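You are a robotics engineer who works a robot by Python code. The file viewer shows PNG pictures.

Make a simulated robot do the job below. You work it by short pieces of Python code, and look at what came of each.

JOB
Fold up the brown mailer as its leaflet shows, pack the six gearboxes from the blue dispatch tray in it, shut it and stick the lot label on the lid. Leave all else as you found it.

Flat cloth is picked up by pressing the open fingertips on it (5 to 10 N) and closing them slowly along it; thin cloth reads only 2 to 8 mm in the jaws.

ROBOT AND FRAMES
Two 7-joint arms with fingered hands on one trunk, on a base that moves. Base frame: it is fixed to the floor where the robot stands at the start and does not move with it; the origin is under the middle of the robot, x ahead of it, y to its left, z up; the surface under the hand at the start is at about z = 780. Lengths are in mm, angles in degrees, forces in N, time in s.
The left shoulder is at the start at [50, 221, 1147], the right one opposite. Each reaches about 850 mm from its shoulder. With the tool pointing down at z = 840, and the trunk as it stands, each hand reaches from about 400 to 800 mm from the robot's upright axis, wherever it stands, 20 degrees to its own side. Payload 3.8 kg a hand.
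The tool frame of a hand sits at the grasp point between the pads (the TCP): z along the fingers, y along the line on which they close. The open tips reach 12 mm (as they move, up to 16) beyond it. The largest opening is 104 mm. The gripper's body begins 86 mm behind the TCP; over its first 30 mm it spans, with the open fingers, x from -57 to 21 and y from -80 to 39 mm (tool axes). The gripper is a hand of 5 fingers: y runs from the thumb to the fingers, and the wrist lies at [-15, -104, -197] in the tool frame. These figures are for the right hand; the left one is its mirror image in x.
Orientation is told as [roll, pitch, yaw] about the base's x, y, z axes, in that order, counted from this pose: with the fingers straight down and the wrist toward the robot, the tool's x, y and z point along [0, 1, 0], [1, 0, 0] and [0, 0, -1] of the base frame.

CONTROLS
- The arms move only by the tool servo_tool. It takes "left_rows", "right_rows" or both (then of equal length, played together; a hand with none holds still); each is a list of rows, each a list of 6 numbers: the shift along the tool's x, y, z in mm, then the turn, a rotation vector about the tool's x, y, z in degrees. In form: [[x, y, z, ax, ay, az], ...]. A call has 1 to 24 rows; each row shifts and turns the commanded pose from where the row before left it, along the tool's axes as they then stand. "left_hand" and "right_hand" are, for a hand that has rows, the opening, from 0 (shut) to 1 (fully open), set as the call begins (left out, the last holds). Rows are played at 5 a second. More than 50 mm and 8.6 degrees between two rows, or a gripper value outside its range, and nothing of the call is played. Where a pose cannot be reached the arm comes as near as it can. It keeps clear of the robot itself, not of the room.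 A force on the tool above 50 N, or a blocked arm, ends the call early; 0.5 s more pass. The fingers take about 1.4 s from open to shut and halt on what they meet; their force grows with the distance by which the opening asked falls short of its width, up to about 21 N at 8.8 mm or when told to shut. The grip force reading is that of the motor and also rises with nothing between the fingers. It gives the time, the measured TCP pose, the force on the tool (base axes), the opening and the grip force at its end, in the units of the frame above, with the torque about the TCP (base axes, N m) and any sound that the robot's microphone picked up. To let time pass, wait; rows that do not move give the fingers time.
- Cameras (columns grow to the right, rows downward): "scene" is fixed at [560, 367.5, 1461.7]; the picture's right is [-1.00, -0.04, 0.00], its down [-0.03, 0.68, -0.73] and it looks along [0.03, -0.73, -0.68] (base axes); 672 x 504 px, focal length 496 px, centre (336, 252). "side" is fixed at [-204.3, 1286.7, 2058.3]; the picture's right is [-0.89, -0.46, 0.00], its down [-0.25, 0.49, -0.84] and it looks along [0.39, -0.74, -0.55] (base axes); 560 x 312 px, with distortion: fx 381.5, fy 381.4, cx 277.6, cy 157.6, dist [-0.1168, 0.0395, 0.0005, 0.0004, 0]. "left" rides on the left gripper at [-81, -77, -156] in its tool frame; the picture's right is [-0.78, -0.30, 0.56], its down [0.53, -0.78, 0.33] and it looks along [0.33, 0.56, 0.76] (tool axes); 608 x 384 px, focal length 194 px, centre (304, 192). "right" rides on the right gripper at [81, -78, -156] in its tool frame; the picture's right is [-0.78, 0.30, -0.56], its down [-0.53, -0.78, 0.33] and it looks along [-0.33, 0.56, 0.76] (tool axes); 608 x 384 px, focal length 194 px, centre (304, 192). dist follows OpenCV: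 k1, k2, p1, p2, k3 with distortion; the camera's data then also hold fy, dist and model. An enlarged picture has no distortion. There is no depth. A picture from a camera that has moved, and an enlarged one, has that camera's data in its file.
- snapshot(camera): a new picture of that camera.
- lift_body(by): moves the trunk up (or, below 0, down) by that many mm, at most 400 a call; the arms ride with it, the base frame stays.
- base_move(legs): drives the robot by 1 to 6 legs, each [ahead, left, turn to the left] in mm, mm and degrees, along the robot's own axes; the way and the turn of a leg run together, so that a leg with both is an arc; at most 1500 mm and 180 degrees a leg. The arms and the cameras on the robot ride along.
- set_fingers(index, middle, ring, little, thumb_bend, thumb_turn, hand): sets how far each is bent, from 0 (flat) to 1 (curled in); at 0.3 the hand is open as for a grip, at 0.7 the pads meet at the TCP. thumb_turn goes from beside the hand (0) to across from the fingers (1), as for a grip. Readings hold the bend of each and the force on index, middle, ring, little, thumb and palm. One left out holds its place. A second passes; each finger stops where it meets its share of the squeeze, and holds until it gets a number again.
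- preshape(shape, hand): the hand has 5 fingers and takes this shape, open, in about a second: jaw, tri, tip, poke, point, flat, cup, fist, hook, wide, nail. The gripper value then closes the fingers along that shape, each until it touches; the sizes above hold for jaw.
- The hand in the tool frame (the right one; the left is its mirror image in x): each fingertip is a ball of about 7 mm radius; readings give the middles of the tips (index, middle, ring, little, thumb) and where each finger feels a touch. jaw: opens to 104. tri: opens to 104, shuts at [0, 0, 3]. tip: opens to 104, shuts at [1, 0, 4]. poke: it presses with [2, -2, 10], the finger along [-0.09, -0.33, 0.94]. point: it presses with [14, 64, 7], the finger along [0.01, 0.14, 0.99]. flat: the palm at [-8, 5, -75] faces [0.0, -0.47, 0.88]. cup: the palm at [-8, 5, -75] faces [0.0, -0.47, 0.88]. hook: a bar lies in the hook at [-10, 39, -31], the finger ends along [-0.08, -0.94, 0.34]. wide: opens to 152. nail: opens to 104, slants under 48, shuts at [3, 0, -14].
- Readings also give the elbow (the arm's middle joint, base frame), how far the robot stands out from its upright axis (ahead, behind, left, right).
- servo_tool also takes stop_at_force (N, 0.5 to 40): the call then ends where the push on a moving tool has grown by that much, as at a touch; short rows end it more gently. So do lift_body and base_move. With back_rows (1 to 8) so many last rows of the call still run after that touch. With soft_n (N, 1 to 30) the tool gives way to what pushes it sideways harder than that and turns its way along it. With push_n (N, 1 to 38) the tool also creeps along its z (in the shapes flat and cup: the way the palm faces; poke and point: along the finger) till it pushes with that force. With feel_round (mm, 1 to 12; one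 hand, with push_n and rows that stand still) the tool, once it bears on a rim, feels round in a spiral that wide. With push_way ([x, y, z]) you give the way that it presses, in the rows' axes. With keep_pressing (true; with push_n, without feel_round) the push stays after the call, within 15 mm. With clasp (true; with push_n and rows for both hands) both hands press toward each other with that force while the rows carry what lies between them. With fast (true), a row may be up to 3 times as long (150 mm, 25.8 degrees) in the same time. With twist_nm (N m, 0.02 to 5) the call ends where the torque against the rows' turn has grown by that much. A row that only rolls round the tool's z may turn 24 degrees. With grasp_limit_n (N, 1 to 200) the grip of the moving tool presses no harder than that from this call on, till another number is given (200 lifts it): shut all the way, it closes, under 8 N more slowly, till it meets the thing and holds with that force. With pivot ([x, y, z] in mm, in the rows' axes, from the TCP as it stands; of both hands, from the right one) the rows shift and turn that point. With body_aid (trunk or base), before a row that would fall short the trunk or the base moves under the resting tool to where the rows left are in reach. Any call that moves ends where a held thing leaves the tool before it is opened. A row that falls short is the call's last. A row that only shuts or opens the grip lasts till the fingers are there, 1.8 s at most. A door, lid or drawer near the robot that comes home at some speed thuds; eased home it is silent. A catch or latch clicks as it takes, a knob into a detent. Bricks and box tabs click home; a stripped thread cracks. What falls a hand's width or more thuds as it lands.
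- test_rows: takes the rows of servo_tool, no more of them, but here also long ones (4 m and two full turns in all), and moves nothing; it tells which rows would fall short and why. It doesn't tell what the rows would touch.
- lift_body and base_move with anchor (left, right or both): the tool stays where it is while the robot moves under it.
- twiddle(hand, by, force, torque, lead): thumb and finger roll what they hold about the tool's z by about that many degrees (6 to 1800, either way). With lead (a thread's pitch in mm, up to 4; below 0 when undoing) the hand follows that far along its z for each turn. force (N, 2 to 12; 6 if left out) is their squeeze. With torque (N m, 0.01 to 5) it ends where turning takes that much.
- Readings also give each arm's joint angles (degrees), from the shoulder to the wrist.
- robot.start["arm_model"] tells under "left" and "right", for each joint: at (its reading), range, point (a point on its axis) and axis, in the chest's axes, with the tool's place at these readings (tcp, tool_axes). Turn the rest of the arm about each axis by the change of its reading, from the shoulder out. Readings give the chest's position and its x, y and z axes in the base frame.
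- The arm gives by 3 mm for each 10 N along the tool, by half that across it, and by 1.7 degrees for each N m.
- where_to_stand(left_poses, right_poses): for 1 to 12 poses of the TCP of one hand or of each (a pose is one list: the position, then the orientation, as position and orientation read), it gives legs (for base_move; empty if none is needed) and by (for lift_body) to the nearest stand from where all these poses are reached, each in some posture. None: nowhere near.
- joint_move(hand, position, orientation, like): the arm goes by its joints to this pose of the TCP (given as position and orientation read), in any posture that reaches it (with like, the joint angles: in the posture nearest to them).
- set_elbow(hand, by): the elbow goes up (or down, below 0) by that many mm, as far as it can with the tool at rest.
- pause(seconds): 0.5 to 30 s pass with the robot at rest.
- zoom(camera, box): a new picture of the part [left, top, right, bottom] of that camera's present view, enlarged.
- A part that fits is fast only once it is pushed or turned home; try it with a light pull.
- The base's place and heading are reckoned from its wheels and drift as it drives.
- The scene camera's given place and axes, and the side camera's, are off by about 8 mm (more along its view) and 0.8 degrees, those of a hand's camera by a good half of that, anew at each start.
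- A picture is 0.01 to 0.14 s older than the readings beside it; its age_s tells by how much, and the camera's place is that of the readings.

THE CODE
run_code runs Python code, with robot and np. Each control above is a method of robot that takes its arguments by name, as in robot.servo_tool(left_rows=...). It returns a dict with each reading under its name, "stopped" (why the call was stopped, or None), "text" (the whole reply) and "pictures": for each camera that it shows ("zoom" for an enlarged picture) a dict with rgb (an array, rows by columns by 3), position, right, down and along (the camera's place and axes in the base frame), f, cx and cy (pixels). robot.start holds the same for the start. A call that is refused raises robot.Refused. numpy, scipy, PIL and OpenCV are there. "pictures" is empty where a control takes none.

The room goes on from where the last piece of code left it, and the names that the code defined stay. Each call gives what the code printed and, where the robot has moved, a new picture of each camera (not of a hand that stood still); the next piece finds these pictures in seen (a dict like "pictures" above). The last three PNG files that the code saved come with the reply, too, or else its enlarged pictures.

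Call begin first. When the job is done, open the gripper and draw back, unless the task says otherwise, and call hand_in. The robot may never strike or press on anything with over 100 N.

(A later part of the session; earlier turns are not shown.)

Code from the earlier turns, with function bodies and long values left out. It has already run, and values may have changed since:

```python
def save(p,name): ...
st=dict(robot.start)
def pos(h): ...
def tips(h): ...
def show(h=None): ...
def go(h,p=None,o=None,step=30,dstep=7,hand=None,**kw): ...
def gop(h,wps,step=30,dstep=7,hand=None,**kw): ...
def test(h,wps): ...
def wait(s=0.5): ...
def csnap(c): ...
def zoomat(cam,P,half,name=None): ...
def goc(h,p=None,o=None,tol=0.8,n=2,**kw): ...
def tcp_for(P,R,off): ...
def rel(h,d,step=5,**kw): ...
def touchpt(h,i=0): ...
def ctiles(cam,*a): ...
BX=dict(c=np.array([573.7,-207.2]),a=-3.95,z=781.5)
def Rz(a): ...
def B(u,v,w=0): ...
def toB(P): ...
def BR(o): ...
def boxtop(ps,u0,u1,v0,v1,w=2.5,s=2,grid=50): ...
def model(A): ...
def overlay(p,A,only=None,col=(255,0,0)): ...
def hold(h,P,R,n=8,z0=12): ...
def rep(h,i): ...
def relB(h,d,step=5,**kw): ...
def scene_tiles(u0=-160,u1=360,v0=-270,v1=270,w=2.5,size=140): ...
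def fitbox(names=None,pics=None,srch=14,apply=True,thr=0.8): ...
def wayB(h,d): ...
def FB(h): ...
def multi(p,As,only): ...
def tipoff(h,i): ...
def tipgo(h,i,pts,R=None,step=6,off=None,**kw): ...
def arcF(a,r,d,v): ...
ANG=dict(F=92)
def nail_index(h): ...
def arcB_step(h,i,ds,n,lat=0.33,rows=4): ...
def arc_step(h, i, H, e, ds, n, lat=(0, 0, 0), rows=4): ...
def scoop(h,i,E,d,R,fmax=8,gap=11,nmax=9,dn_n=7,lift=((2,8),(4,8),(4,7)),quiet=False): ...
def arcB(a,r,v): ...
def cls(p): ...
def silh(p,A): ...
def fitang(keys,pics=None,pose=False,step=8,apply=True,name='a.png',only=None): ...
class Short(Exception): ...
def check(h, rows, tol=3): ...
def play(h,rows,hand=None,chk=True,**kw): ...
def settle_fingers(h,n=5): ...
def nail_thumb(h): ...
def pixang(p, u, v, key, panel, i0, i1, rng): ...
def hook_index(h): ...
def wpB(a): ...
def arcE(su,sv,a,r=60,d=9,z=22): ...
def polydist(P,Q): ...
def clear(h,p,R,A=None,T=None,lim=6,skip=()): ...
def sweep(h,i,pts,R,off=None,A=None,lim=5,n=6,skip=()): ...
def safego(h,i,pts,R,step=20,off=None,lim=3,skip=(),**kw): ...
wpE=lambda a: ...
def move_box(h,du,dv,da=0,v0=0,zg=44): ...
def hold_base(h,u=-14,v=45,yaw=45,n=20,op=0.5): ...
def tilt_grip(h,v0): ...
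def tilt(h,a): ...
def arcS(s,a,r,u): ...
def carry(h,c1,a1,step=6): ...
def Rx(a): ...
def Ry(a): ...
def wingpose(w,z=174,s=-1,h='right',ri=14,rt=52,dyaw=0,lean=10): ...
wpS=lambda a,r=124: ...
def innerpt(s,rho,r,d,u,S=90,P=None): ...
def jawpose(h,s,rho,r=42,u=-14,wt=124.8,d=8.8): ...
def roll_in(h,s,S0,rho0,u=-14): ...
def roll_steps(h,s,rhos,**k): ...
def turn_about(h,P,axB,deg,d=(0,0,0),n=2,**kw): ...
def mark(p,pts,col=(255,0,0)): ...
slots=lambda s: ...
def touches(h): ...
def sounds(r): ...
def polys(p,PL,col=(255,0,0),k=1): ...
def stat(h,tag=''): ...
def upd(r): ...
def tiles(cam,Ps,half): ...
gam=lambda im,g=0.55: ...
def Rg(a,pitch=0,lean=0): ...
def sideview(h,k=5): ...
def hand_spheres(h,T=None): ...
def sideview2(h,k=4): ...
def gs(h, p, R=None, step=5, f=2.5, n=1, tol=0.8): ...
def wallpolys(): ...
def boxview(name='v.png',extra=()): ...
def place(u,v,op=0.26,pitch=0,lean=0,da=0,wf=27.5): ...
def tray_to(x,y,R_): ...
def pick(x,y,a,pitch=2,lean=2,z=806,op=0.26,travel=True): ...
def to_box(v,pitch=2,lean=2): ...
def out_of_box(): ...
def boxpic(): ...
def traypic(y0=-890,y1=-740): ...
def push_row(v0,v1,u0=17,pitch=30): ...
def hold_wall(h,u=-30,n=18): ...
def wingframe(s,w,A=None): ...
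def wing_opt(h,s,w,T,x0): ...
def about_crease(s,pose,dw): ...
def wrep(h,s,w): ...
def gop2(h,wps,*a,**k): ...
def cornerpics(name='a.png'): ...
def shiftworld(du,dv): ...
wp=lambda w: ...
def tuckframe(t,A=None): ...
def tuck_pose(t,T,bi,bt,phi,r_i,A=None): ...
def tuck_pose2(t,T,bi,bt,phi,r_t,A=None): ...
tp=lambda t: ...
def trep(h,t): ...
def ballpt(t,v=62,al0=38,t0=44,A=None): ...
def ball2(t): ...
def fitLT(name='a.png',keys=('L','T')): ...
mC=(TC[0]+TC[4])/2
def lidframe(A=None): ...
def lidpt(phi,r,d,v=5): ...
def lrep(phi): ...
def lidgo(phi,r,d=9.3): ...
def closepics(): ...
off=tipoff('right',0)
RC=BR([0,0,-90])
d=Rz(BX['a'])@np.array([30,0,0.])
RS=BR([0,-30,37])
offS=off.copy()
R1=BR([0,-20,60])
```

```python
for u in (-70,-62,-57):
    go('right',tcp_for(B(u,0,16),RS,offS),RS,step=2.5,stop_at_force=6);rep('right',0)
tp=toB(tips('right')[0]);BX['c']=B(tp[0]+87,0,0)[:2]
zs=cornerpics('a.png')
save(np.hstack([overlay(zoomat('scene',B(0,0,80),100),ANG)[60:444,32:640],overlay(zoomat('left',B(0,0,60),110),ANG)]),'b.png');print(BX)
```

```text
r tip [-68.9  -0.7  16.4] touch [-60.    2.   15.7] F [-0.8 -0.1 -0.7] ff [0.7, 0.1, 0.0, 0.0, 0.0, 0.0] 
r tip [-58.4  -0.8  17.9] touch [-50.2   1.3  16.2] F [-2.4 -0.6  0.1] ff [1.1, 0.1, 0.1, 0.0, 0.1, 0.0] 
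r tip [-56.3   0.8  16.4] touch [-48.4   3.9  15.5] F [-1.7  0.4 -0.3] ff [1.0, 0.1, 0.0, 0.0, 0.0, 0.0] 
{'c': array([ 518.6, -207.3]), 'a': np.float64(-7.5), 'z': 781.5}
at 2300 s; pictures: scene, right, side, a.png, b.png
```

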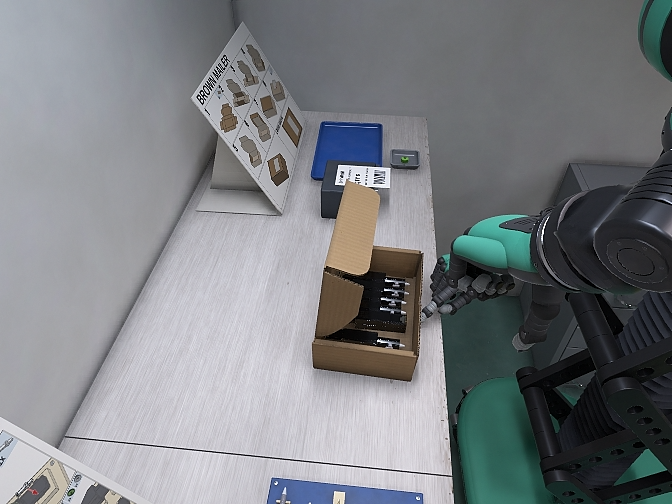

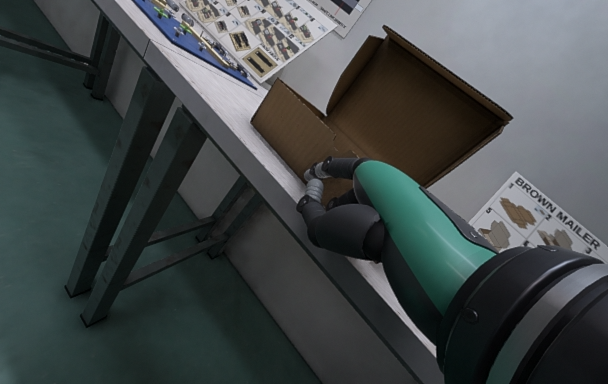

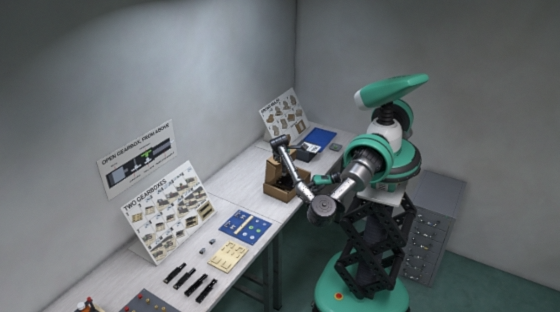

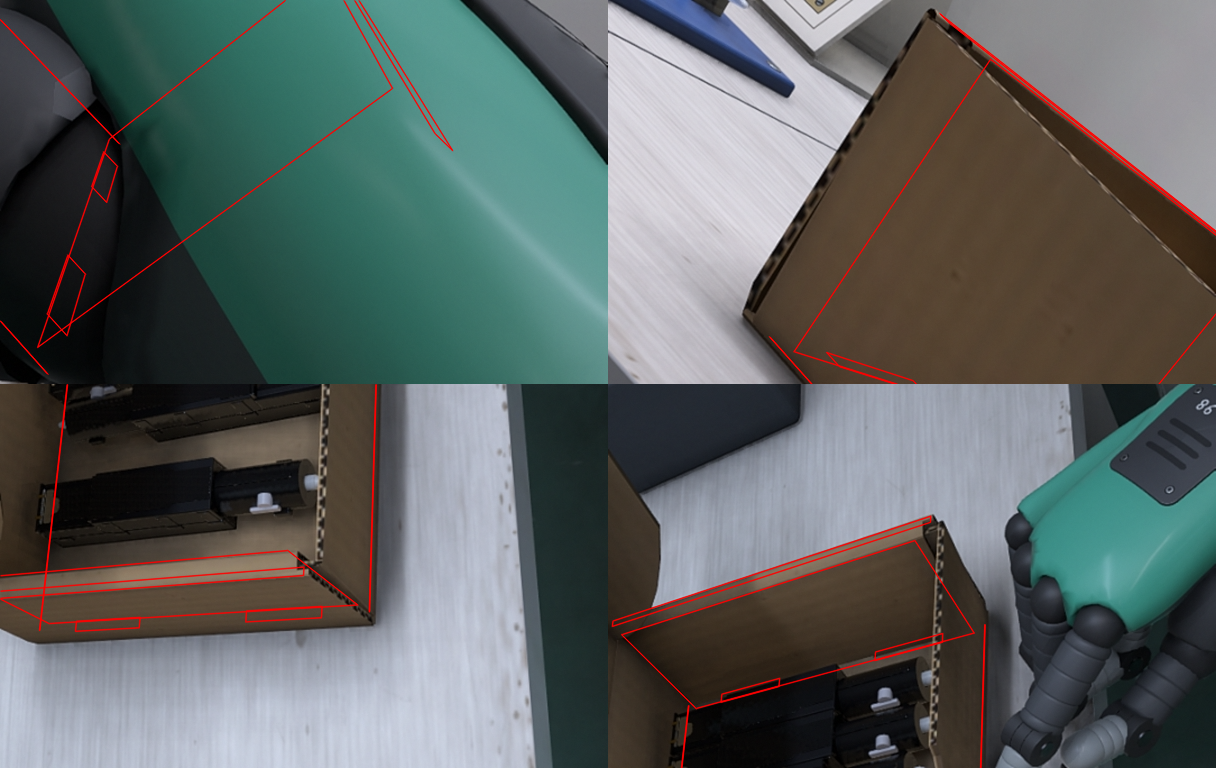

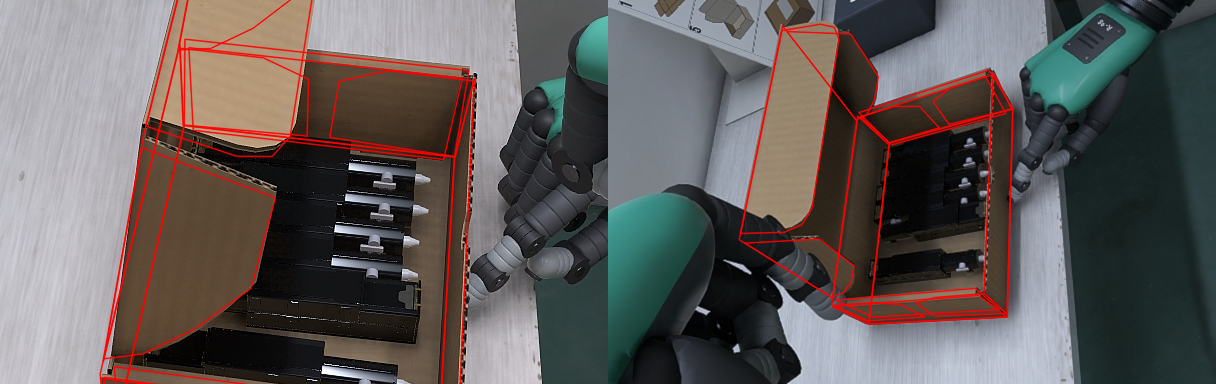

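```python
A=fitang(['L','T'],[zoomat('scene',B(20,0,110),150),zoomat('left',B(20,0,100),150)],pose=True,step=2,apply=False,name='b.png')
RC=BR([0,0,-90]);phi0=180-ANG['B']-ANG['L'];print(phi0)
P1=lidpt(phi0,137,30)-RC@mC
W=[(np.r_[pos('left')[:2]+[60,-60],P1[2]+70],BR([0,0,-75])),(P1+[0,0,65],RC),(P1,RC)]
for w in W: print(toB(w[0]),clear('left',w[0],w[1],lim=15))
print(test('left',W)[:100])
```

```text
fitang {'L': 10.1, 'T': 95.4} [ 518.6 -209.3] -7.17 cost 5821
82.25
[-68.7 177.8 279.4] 
[ 90.7   3.8 274.4] 
[ 90.7   3.8 209.4] 
every row is in reach
left fingertips at the last pose, as now bent (base frame): [[605.0, -249.0, 9
at 2300 s; pictures: scene, side, b.png
```

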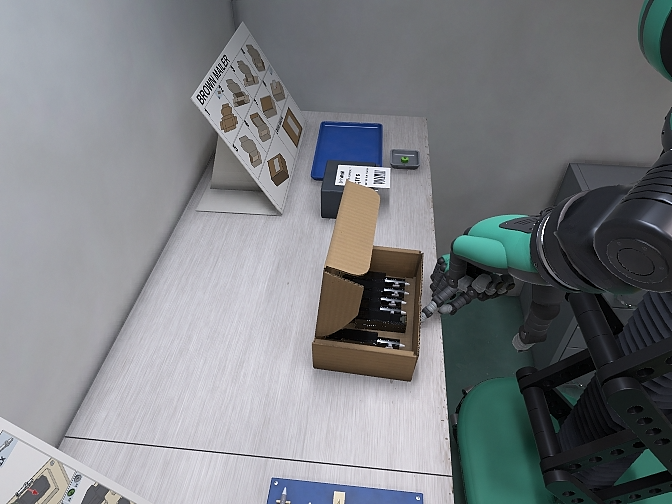

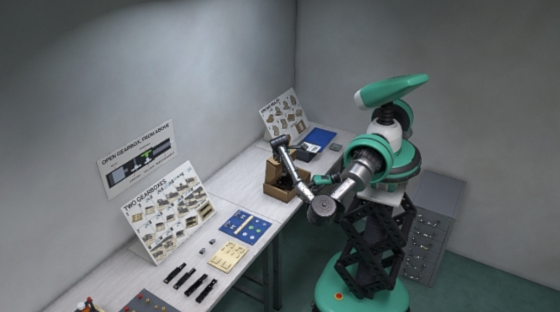

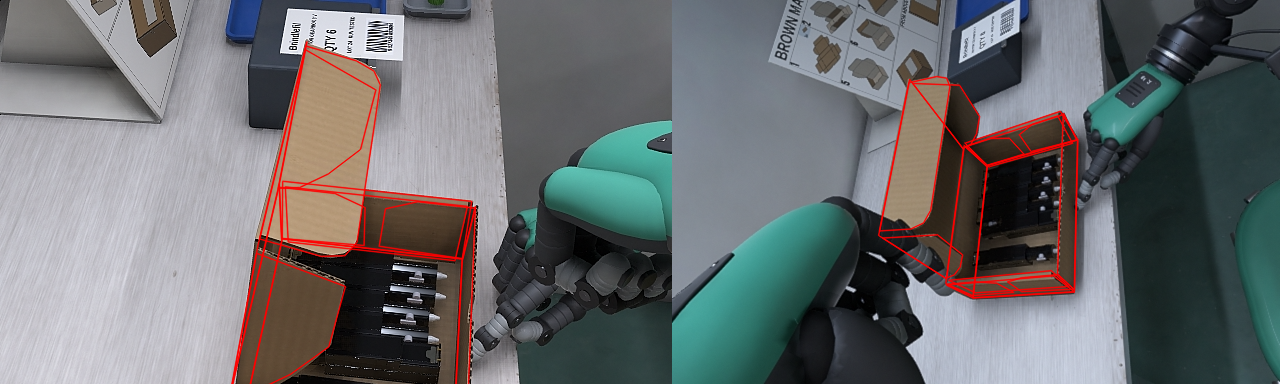

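```python
gop('left',W[:2],25);gs('left',P1,RC,step=8,f=4,n=2);show('left')
def closepics():
    a=[overlay(zoomat('right',B(-20,20,100),130),ANG),overlay(zoomat('left',B(-10,20,80),170),ANG)]
    c=[zoomat('right',B(40,105,80),60)['rgb'],overlay(zoomat('scene',B(0,0,80),120),ANG)[60:444,32:640]]
    save(np.vstack([np.hstack(a),np.hstack(c)]),'a.png')
for ph in (82,76,70,64,58):
    ok=lidgo(ph,136);rep('right',0)
    if not ok: break
closepics()
```

```text
L p [ 609.6 -215.1  990.3] o [ -0.3   0.3 -97.8] F [ 0.3  0.8 -0.1] w 56.8 ff [0.0, 0.0, 0.0, 0.0, 0.0, 0.0] t 2307.0 
phi 82 [0.0, 0.0, 0.0, 0.0, 0.0, 0.0] [ 0.6 -0.2 -0.2] [[70.0, -31.0, 201.0], [69.0, 41.0, 201.0]]
r tip [-87.7  -0.9  14.3] touch None F [ 0.2  0.5 -0.5] ff [0.0, 0.1, 0.1, 0.0, 0.0, 0.0] 
phi 76 [0.5, 0.1, 0.0, 0.1, 0.2, 0.0] [ 0.9  0.9 -0.3] [[56.0, -32.0, 201.0], [56.0, 40.0, 201.0]]
r tip [-87.7  -0.8  14.3] touch None F [-0.4  0.3  0.6] ff [0.0, 0.0, 0.0, 0.0, 0.0, 0.0] 
phi 70 [0.7, 0.0, 0.0, 0.0, 0.6, 0.0] [ 1.3 -0.   0.1] [[43.0, -32.0, 196.0], [42.0, 40.0, 196.0]]
r tip [-87.7  -0.8  14.3] touch None F [ 0.1  0.3 -0.3] ff [0.2, 0.0, 0.0, 0.0, 0.1, 0.0] 
phi 64 [1.0, 0.0, 0.1, 0.1, 0.8, 0.1] [ 1.6 -0.2  1.2] [[30.0, -33.0, 194.0], [30.0, 40.0, 195.0]]
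r tip [-88.   -0.7  14.3] touch [-78.5   3.1  12.8] F [ 0.2 -1.6  0. ] ff [0.7, 0.0, 0.0, 0.1, 0.0, 0.1] 
phi 58 [1.9, 0.0, 0.1, 0.1, 0.1, 0.0] [ 2.1 -0.2  0.9] [[15.0, -30.0, 184.0], [14.0, 41.0, 185.0]]
r tip [-87.4  -0.3  15. ] touch [-78.9   1.   12.9] F [-1.8 -0.7 -0.4] ff [1.3, 0.0, 0.0, 0.0, 0.0, 0.0]
at 2314 s; pictures: scene, right, left, side, a.png
```

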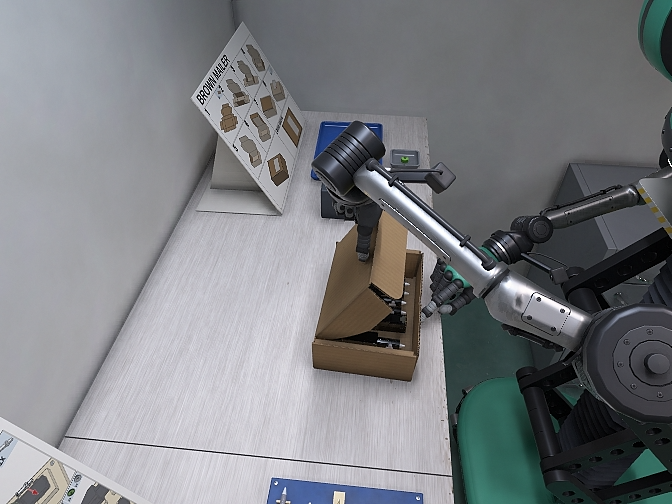

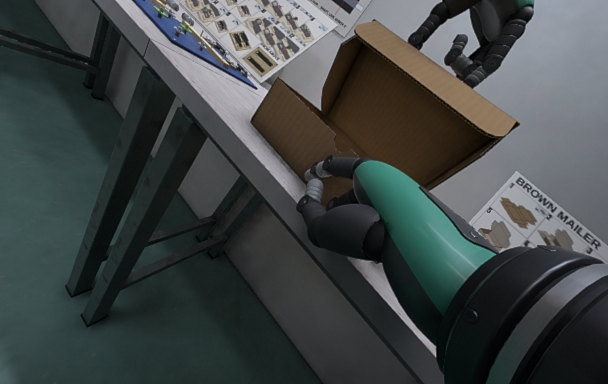

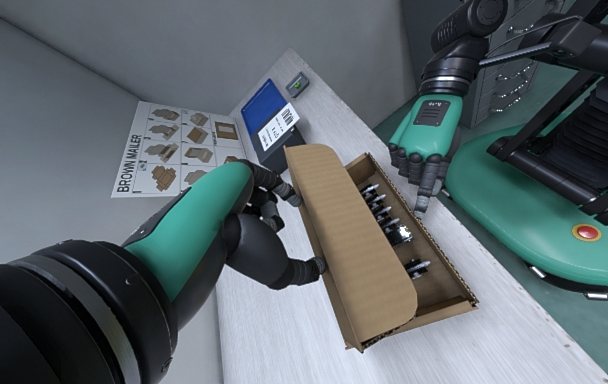

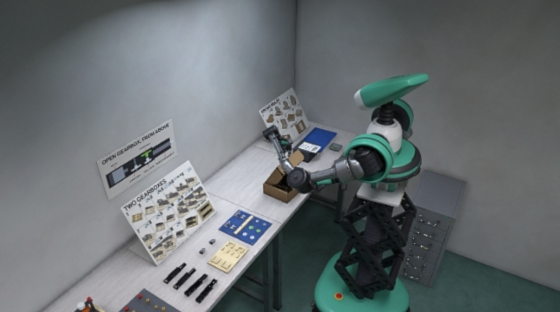

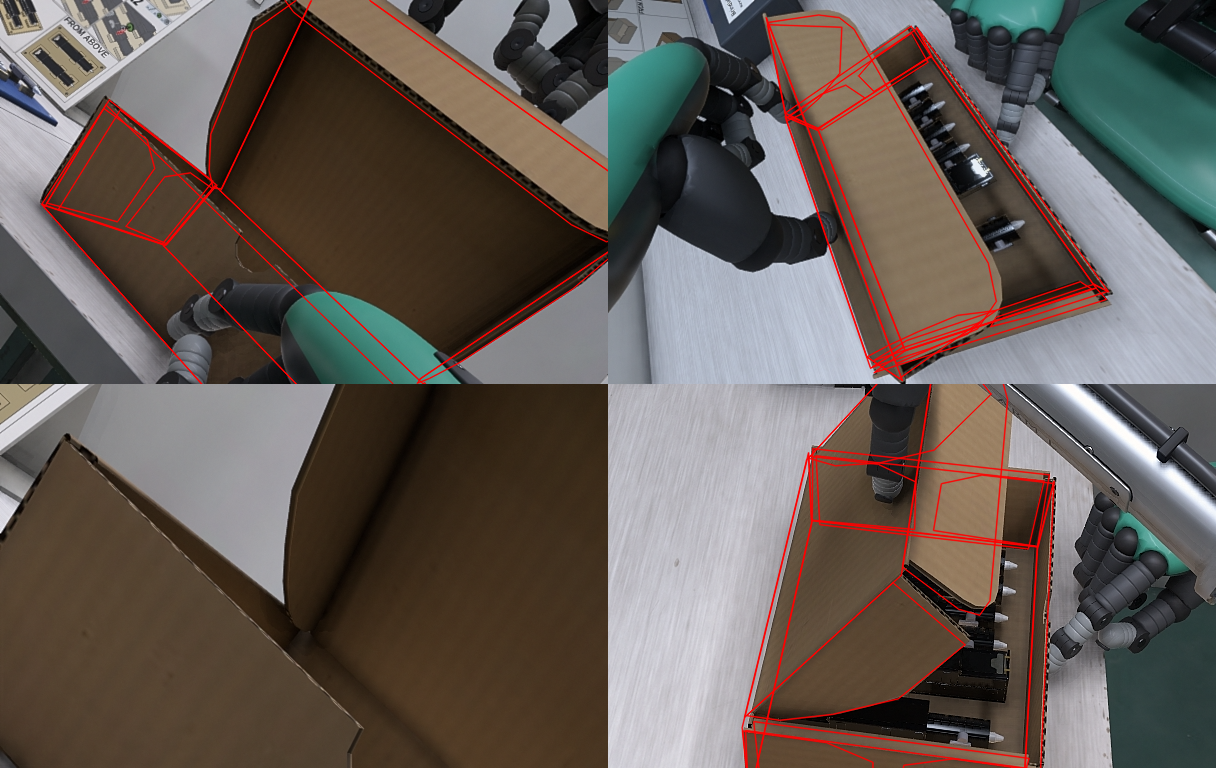

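```python
for ph in (52,46,40,34):
    ok=lidgo(ph,134);rep('right',0)
    if not ok: break
A=fitang(['B','L','T'],[zoomat('scene',B(0,0,90),120),zoomat('left',B(-10,20,80),170),zoomat('right',B(-20,20,100),130)],pose=False,step=2,apply=False,name=None)
closepics()
```

```text
phi 52 [1.4, 0.1, 0.0, 0.0, 0.6, 0.0] [1.4 0.3 1.4] [[4.0, -29.0, 180.0], [5.0, 41.0, 179.0]]
r tip [-87.4  -0.6  15.2] touch [-79.1   2.1  12.6] F [-1.2  0.1 -1. ] ff [0.6, 0.0, 0.1, 0.0, 0.0, 0.0] 
phi 46 [1.1, 0.0, 0.1, 0.0, 0.8, 0.1] [ 1.1 -0.5  1.4] [[-9.0, -33.0, 169.0], [-9.0, 39.0, 169.0]]
r tip [-87.7  -0.3  15.1] touch [-80.    1.3  13.7] F [-2.1  0.2  0.3] ff [1.5, 0.0, 0.1, 0.1, 0.0, 0.0] 
phi 40 [1.5, 0.0, 0.0, 0.0, 0.3, 0.1] [ 1.9 -0.2  0.5] [[-16.0, -32.0, 159.0], [-15.0, 41.0, 159.0]]
r tip [-88.2  -0.6  14. ] touch [-79.1   2.   13. ] F [-1.5  0.1 -0.2] ff [0.3, 0.0, 0.0, 0.0, 0.1, 0.1] 
phi 34 [1.0, 0.0, 0.0, 0.0, 0.6, 0.1] [1.7 0.6 1.3] [[-26.0, -33.0, 149.0], [-26.0, 39.0, 150.0]]
r tip [-87.6  -0.5  15.5] touch [-79.1   1.2  12.8] F [ 0.7  0.4 -0.4] ff [0.9, 0.1, 0.1, 0.0, 0.1, 0.0] 
fitang {'B': 91.6, 'L': 53.2, 'T': 99.4} [ 518.6 -207.3] -7.5 cost 6925
at 2319 s; pictures: scene, left, side, a.png
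```

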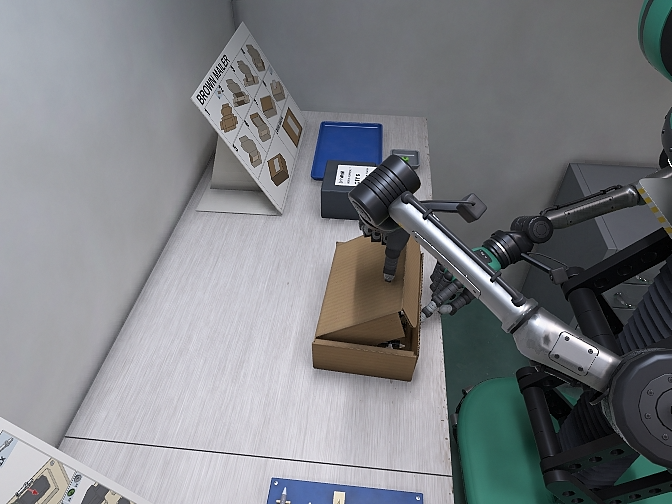

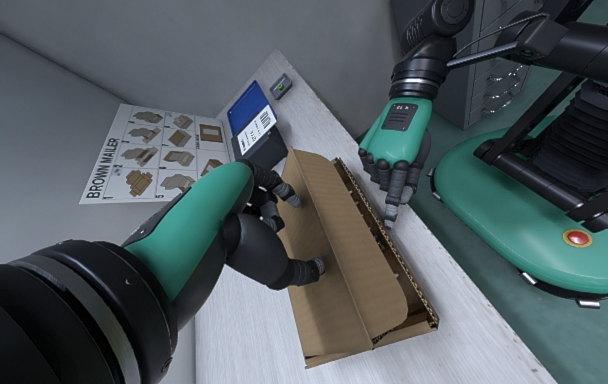

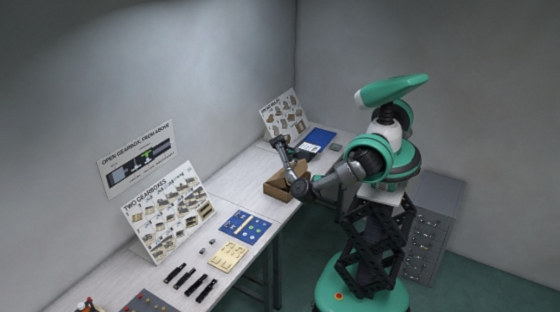

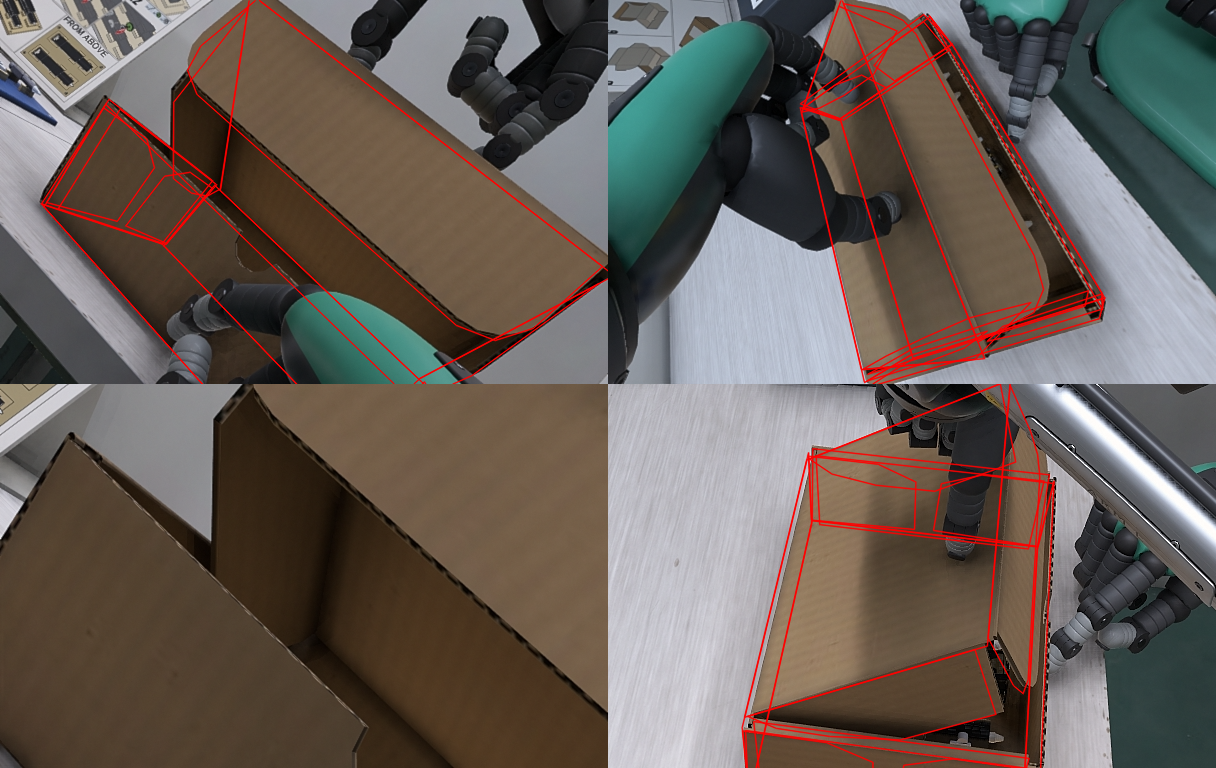

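```python
for ph in (30,27):
    ok=lidgo(ph,133);rep('right',0)
    if not ok: break
def tuckpics():
    a=[zoomat('scene',B(-75,20,70),56)['rgb'][60:444,32:640],zoomat('left',B(-75,80,66),50)['rgb']]
    c=[zoomat('right',B(-75,50,68),60)['rgb'],zoomat('left',B(-75,-50,66),50)['rgb']]
    save(np.vstack([np.hstack(a),np.hstack(c)]),'a.png')
tuckpics()
```

```text
phi 30 [1.7, 0.0, 0.0, 0.0, 0.0, 0.0] [-0.4  0.2  0.9] [[-32.0, -33.0, 138.0], [-32.0, 40.0, 139.0]]
r tip [-87.7  -0.5  15.6] touch [-79.    1.5  13.8] F [-0.6 -0.9 -0.1] ff [0.6, 0.1, 0.0, 0.0, 0.0, 0.0] 
phi 27 [1.0, 0.0, 0.0, 0.0, 0.7, 0.0] [ 1.3 -1.   1.8] [[-33.0, -30.0, 136.0], [-34.0, 42.0, 136.0]]
r tip [-87.4  -0.7  18. ] touch [-79.2   2.1  15.2] F [-0.3  0.1  0.4] ff [0.8, 0.0, 0.1, 0.1, 0.1, 0.0]
at 2321 s; pictures: scene, left, side, a.png
```

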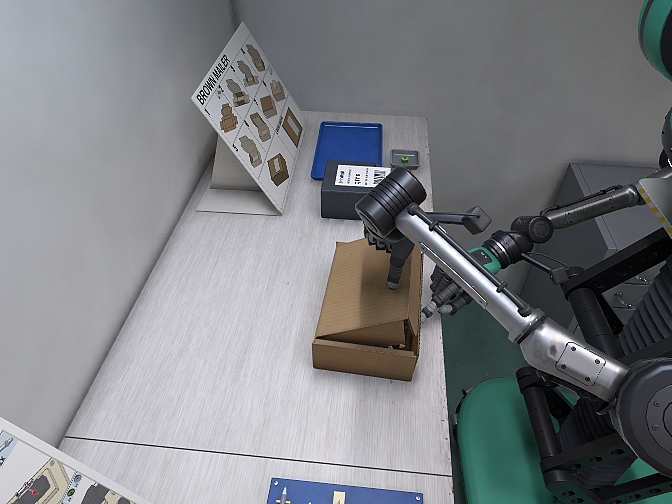

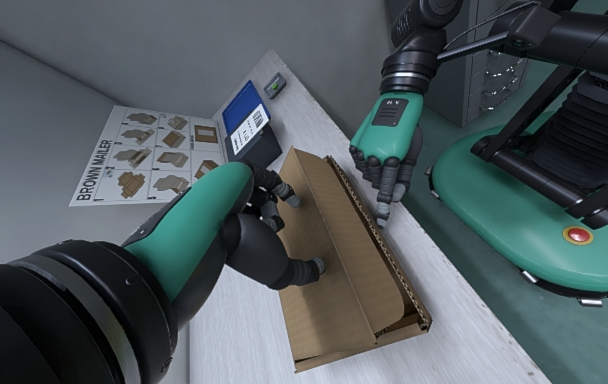

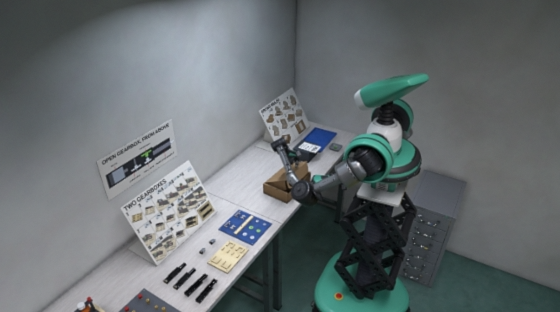

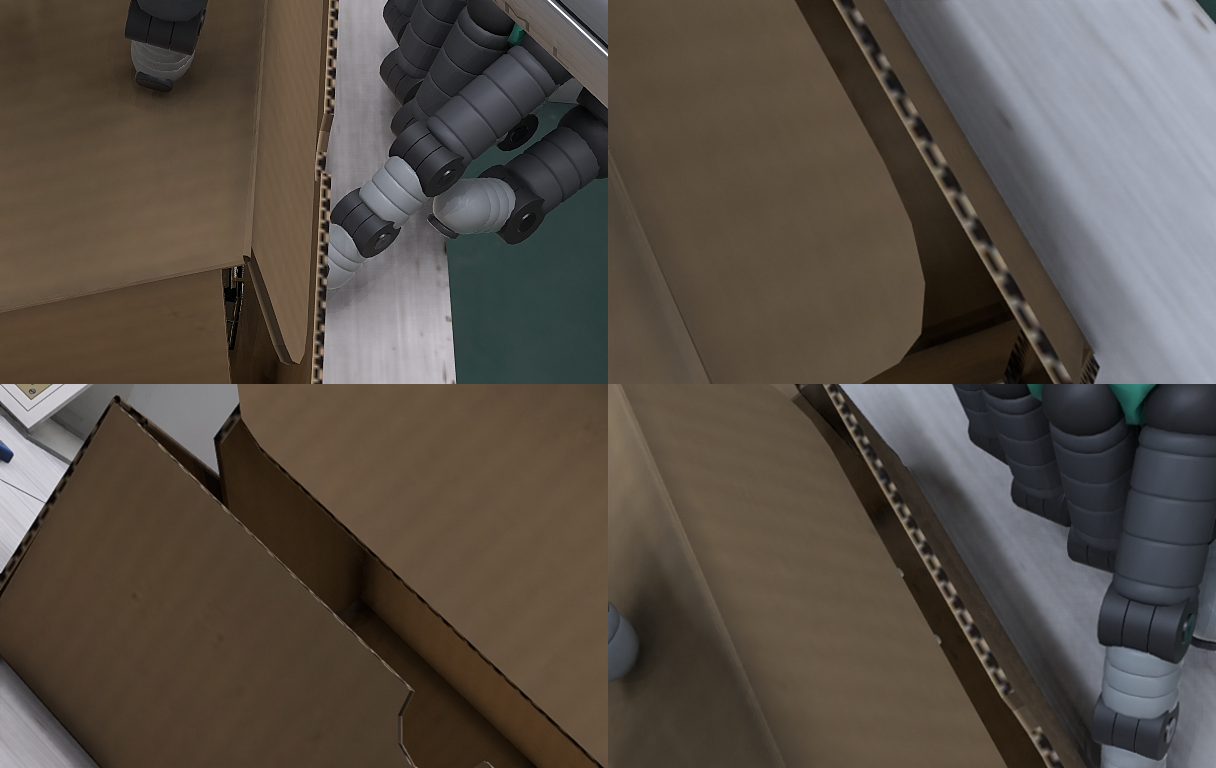

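```python
for ph in (25,23.5,22,20.5):
    ok=lidgo(ph,133)
    if not ok or sum(st['left_finger forces'])>3.5: break
rep('right',0)
tuckpics()
```

```text
phi 25 [1.2, 0.0, 0.0, 0.0, 0.0, 0.0] [2.  0.7 1.3] [[-37.0, -31.0, 130.0], [-38.0, 39.0, 131.0]]
phi 23.5 [1.4, 0.1, 0.0, 0.0, 0.0, 0.1] [ 0.9 -0.3  1.2] [[-38.0, -31.0, 127.0], [-38.0, 41.0, 128.0]]
phi 22 [1.4, 0.1, 0.0, 0.0, 0.0, 0.0] [-0.   0.2  1.4] [[-41.0, -33.0, 124.0], [-40.0, 39.0, 125.0]]
phi 20.5 [0.7, 0.0, 0.0, 0.0, 0.3, 0.0] [ 0.3 -0.4  0.8] [[-44.0, -31.0, 120.0], [-43.0, 41.0, 121.0]]
r tip [-87.8  -0.3  15.9] touch [-79.4   1.9  16. ] F [-0.8 -0.3  0.1] ff [0.7, 0.0, 0.0, 0.0, 0.1, 0.1]
at 2324 s; pictures: scene, right, left, side, a.png
```

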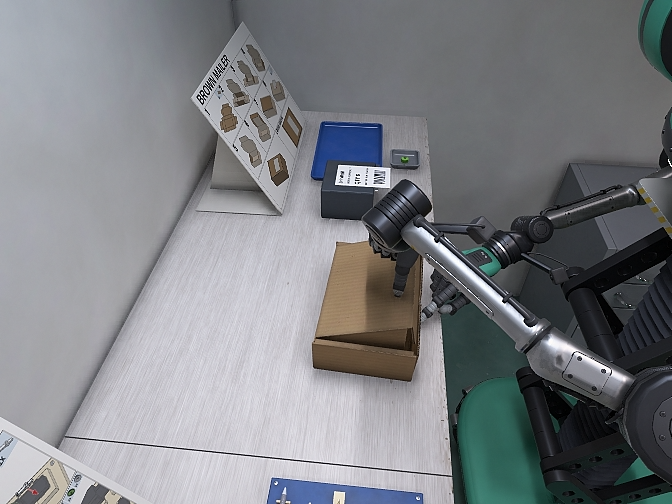

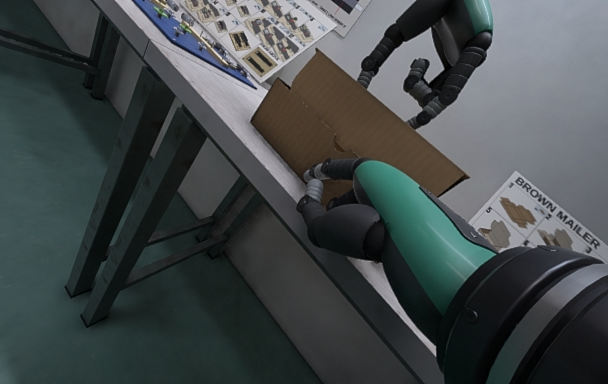

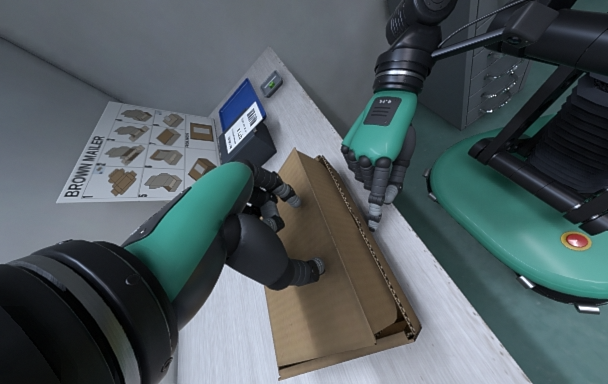

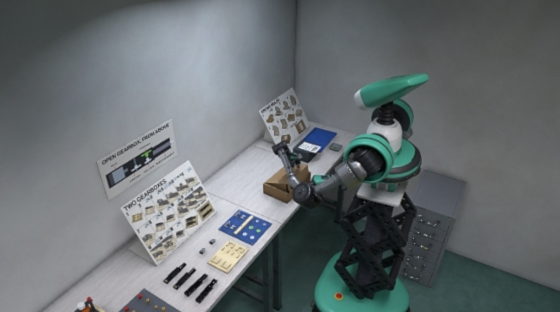

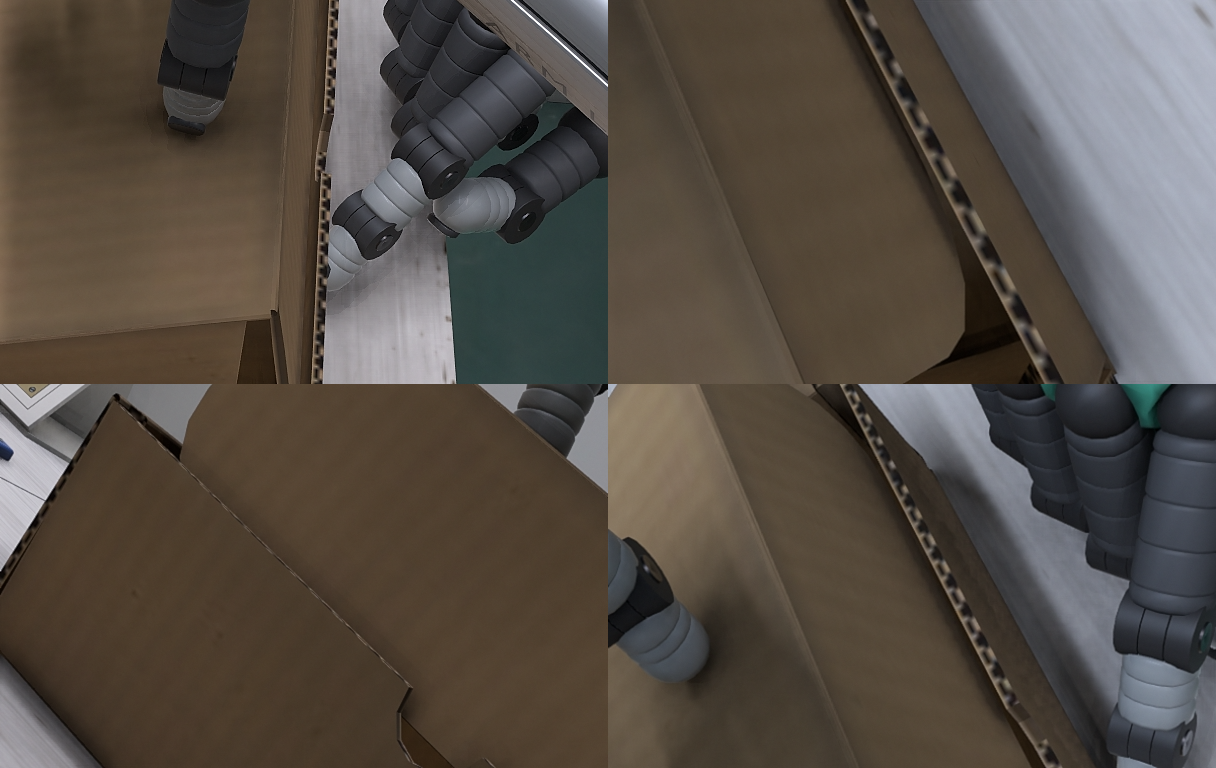

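```python
for ph in (17,13,10,7,4.5,2.5):
    ok=lidgo(ph,133)
    if not ok or sum(st['left_finger forces'])>5: break
rep('right',0)
tuckpics()
```

```text
phi 17 [1.1, 0.0, 0.0, 0.0, 0.1, 0.0] [-0.   1.1  1.7] [[-46.0, -30.0, 115.0], [-44.0, 42.0, 115.0]]
phi 13 [1.1, 0.0, 0.0, 0.0, 0.1, 0.0] [ 0.5 -0.   0.8] [[-45.0, -31.0, 103.0], [-45.0, 41.0, 104.0]]
phi 10 [1.2, 0.1, 0.0, 0.1, 0.0, 0.0] [-0.1 -0.   1.5] [[-51.0, -33.0, 99.0], [-50.0, 39.0, 99.0]]
phi 7 [1.1, 0.0, 0.1, 0.0, 0.0, 0.0] [-0.7 -1.1  0.6] [[-52.0, -30.0, 92.0], [-52.0, 41.0, 93.0]]
phi 4.5 [1.2, 0.1, 0.1, 0.0, 0.0, 0.1] [ 0.8 -0.3  1.3] [[-52.0, -31.0, 85.0], [-52.0, 41.0, 86.0]]
phi 2.5 [0.8, 0.0, 0.1, 0.0, 0.1, 0.0] [-0.3  0.5  0.8] [[-52.0, -33.0, 81.0], [-52.0, 39.0, 82.0]]
r tip [-87.5  -1.6  16.4] touch None F [ 0.3  0.6 -0.3] ff [0.1, 0.0, 0.0, 0.0, 0.1, 0.1]
at 2330 s; pictures: scene, right, left, side, a.png
```

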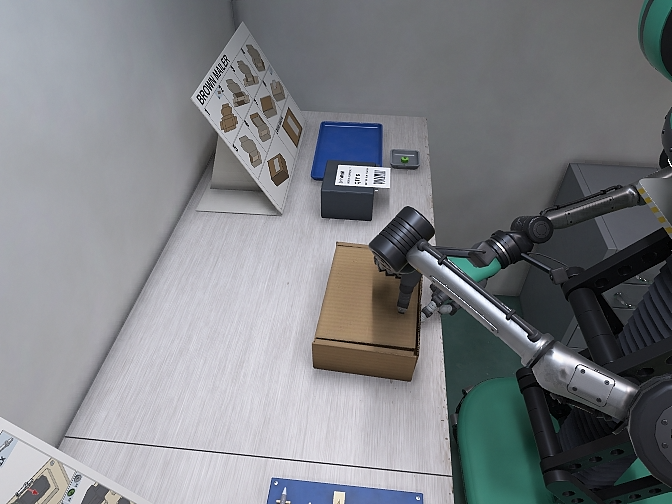

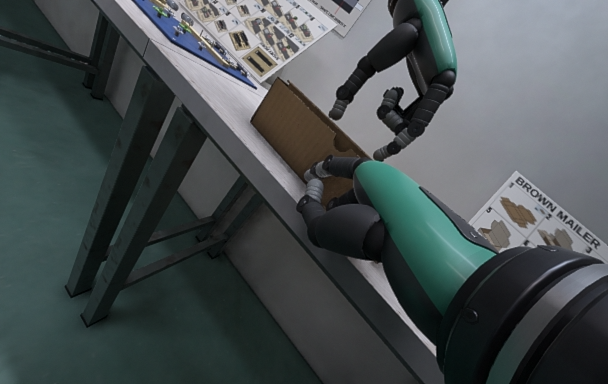

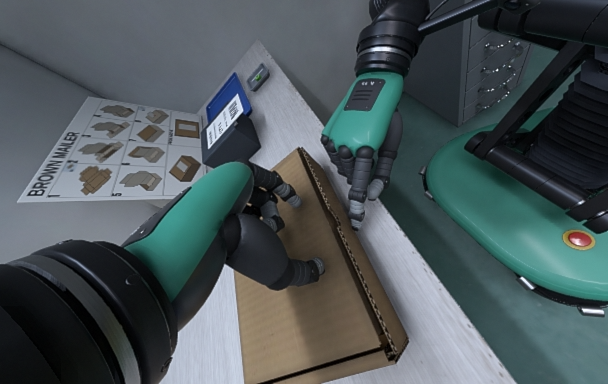

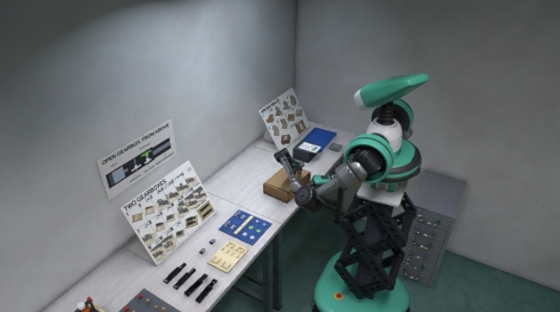

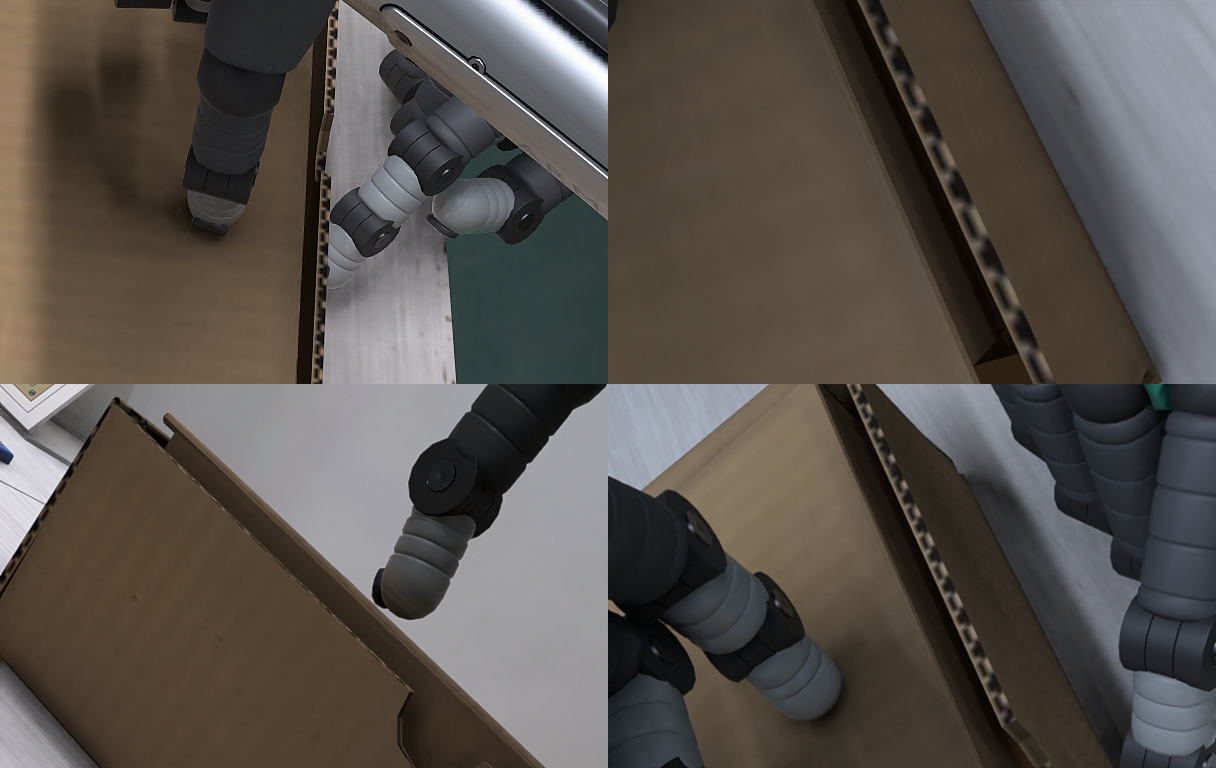

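```python
for i in range(12):
    r=relB('left',[0,0,-1.5],1.5,stop_at_force=5)
    print(toB(tips('left'))[[0,4]].round(1).tolist(),st['left_finger forces'],np.round(FB('left'),1),r['stopped'])
    if r['stopped'] or sum(st['left_finger forces'])>4: break
tuckpics()
```

```text
[[-52.1, -32.4, 79.0], [-52.3, 39.1, 80.0]] [0.0, 0.0, 0.1, 0.1, 1.1, 0.0] [-0.4  0.5  1.4] None
[[-53.2, -33.1, 78.7], [-53.0, 37.8, 77.8]] [0.0, 0.0, 0.0, 0.0, 1.1, 0.0] [-1.1 -0.8  1.1] None
[[-52.1, -31.4, 76.7], [-52.3, 41.0, 76.9]] [0.4, 0.0, 0.1, 0.0, 0.7, 0.1] [-0.8  0.7  1.2] None
[[-51.7, -32.9, 74.7], [-51.8, 40.2, 75.5]] [1.0, 0.0, 0.0, 0.1, 0.1, 0.0] [0.4 0.3 1.3] None
[[-52.5, -32.7, 71.9], [-53.3, 39.7, 72.0]] [0.0, 0.0, 0.0, 0.0, 1.0, 0.1] [-0.4 -0.3  0.9] None
[[-51.8, -32.1, 72.4], [-51.3, 40.0, 72.6]] [1.3, 0.0, 0.0, 0.1, 0.0, 0.0] [-0.4  0.8  1.7] None
[[-50.6, -32.6, 73.3], [-51.7, 40.4, 72.9]] [0.0, 0.1, 0.0, 0.0, 3.9, 0.1] [0.7 0.3 3.9] None
at 2334 s; pictures: scene, left, side, a.png
```

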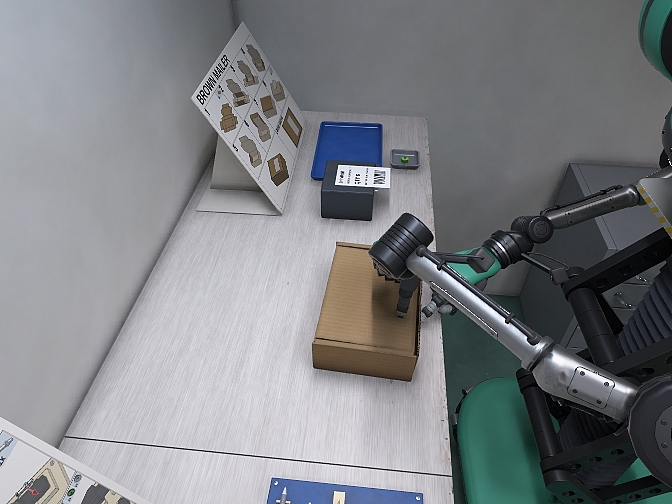

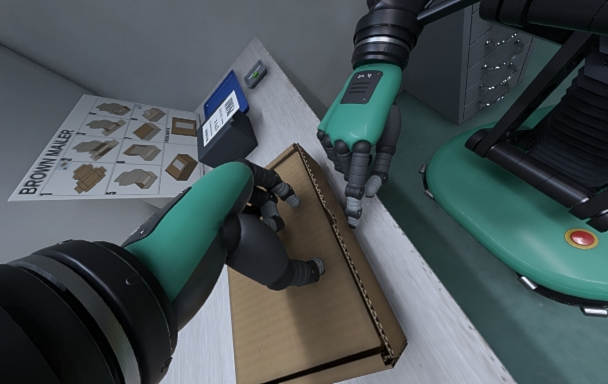

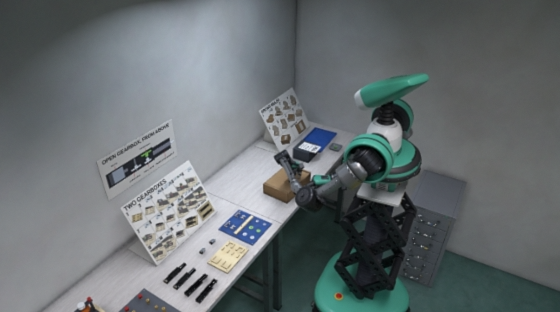

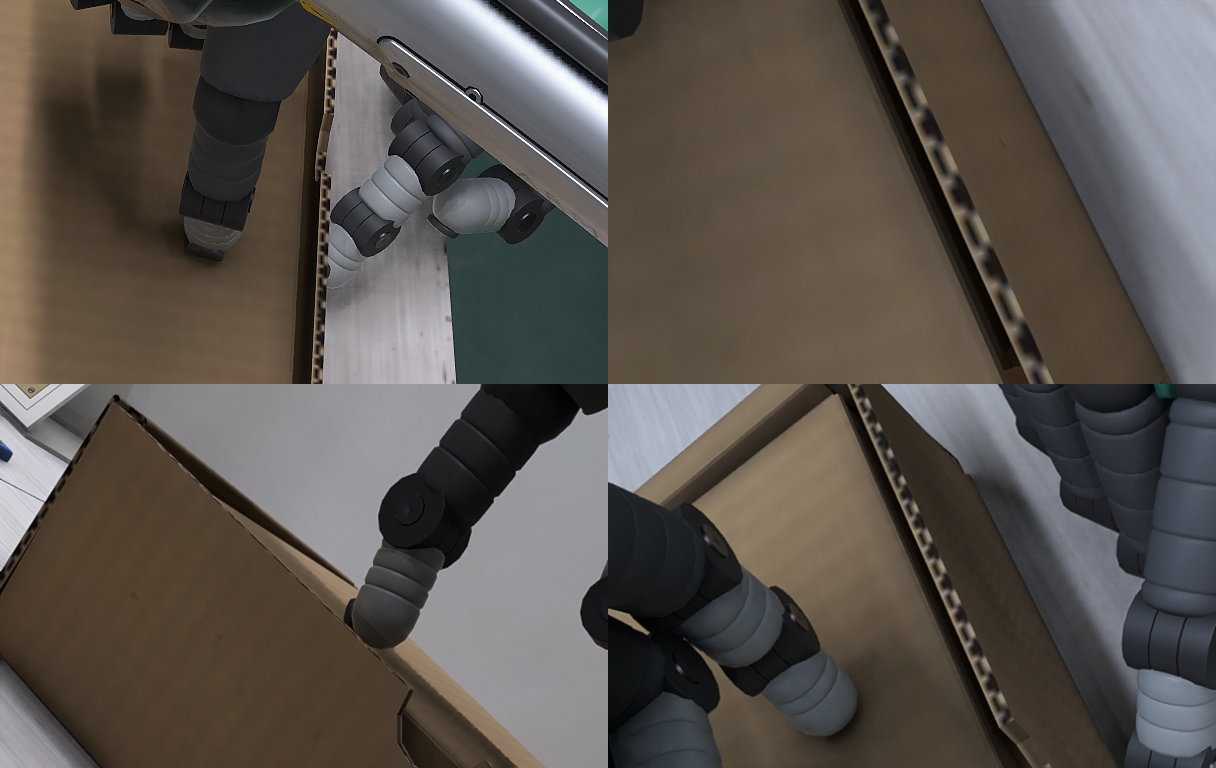

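```python
wait(30);print(st['left_finger forces'],FB('left'));wait(30);print(st['left_finger forces'],FB('left'))
for i in range(8):
    r=relB('left',[0,0,2],2);wait(0.5)
    print(toB(tips('left'))[[0,4]].round(1).tolist(),st['left_finger forces'],np.round(FB('left'),1),r['stopped'])
    if sum(st['left_finger forces'])<0.25 and i>1: break
tuckpics()
```

```text
[2.8, 0.0, 0.0, 0.0, 0.9, 0.0] [-0.1 -0.1  4. ]
[2.8, 0.1, 0.0, 0.0, 0.5, 0.0] [-0.2 -0.1  4.1]
[[-52.0, -32.6, 70.8], [-51.8, 41.0, 71.6]] [0.0, 0.1, 0.0, 0.0, 2.0, 0.1] [-0.2  0.2  2.4] None
[[-53.3, -32.0, 73.5], [-52.8, 39.9, 74.3]] [0.0, 0.0, 0.0, 0.0, 0.8, 0.0] [-0.1  0.1  0.8] None
[[-52.6, -31.0, 74.1], [-51.5, 41.5, 75.5]] [0.6, 0.1, 0.0, 0.0, 0.0, 0.1] [-0.4 -0.2  0.3] None
[[-51.8, -32.4, 76.9], [-51.3, 40.0, 78.7]] [0.5, 0.0, 0.0, 0.0, 0.1, 0.0] [0.  0.3 0.4] None
[[-52.9, -32.0, 78.7], [-53.0, 39.2, 79.4]] [0.2, 0.0, 0.0, 0.0, 0.2, 0.0] [-0.1 -0.1  0.2] None
[[-51.9, -31.5, 82.4], [-51.7, 40.9, 82.3]] [0.0, 0.1, 0.1, 0.1, 0.6, 0.1] [0.2 0.  0.9] None
[[-53.4, -31.6, 85.4], [-53.7, 40.7, 87.0]] [0.4, 0.1, 0.1, 0.1, 0.0, 0.0] [-0.2 -0.4  0.5] None
[[-52.0, -32.5, 85.7], [-52.7, 38.3, 87.0]] [0.0, 0.0, 0.0, 0.0, 0.3, 0.0] [0.4 0.2 0.3] None
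at 2403 s; pictures: scene, left, side, a.png
```

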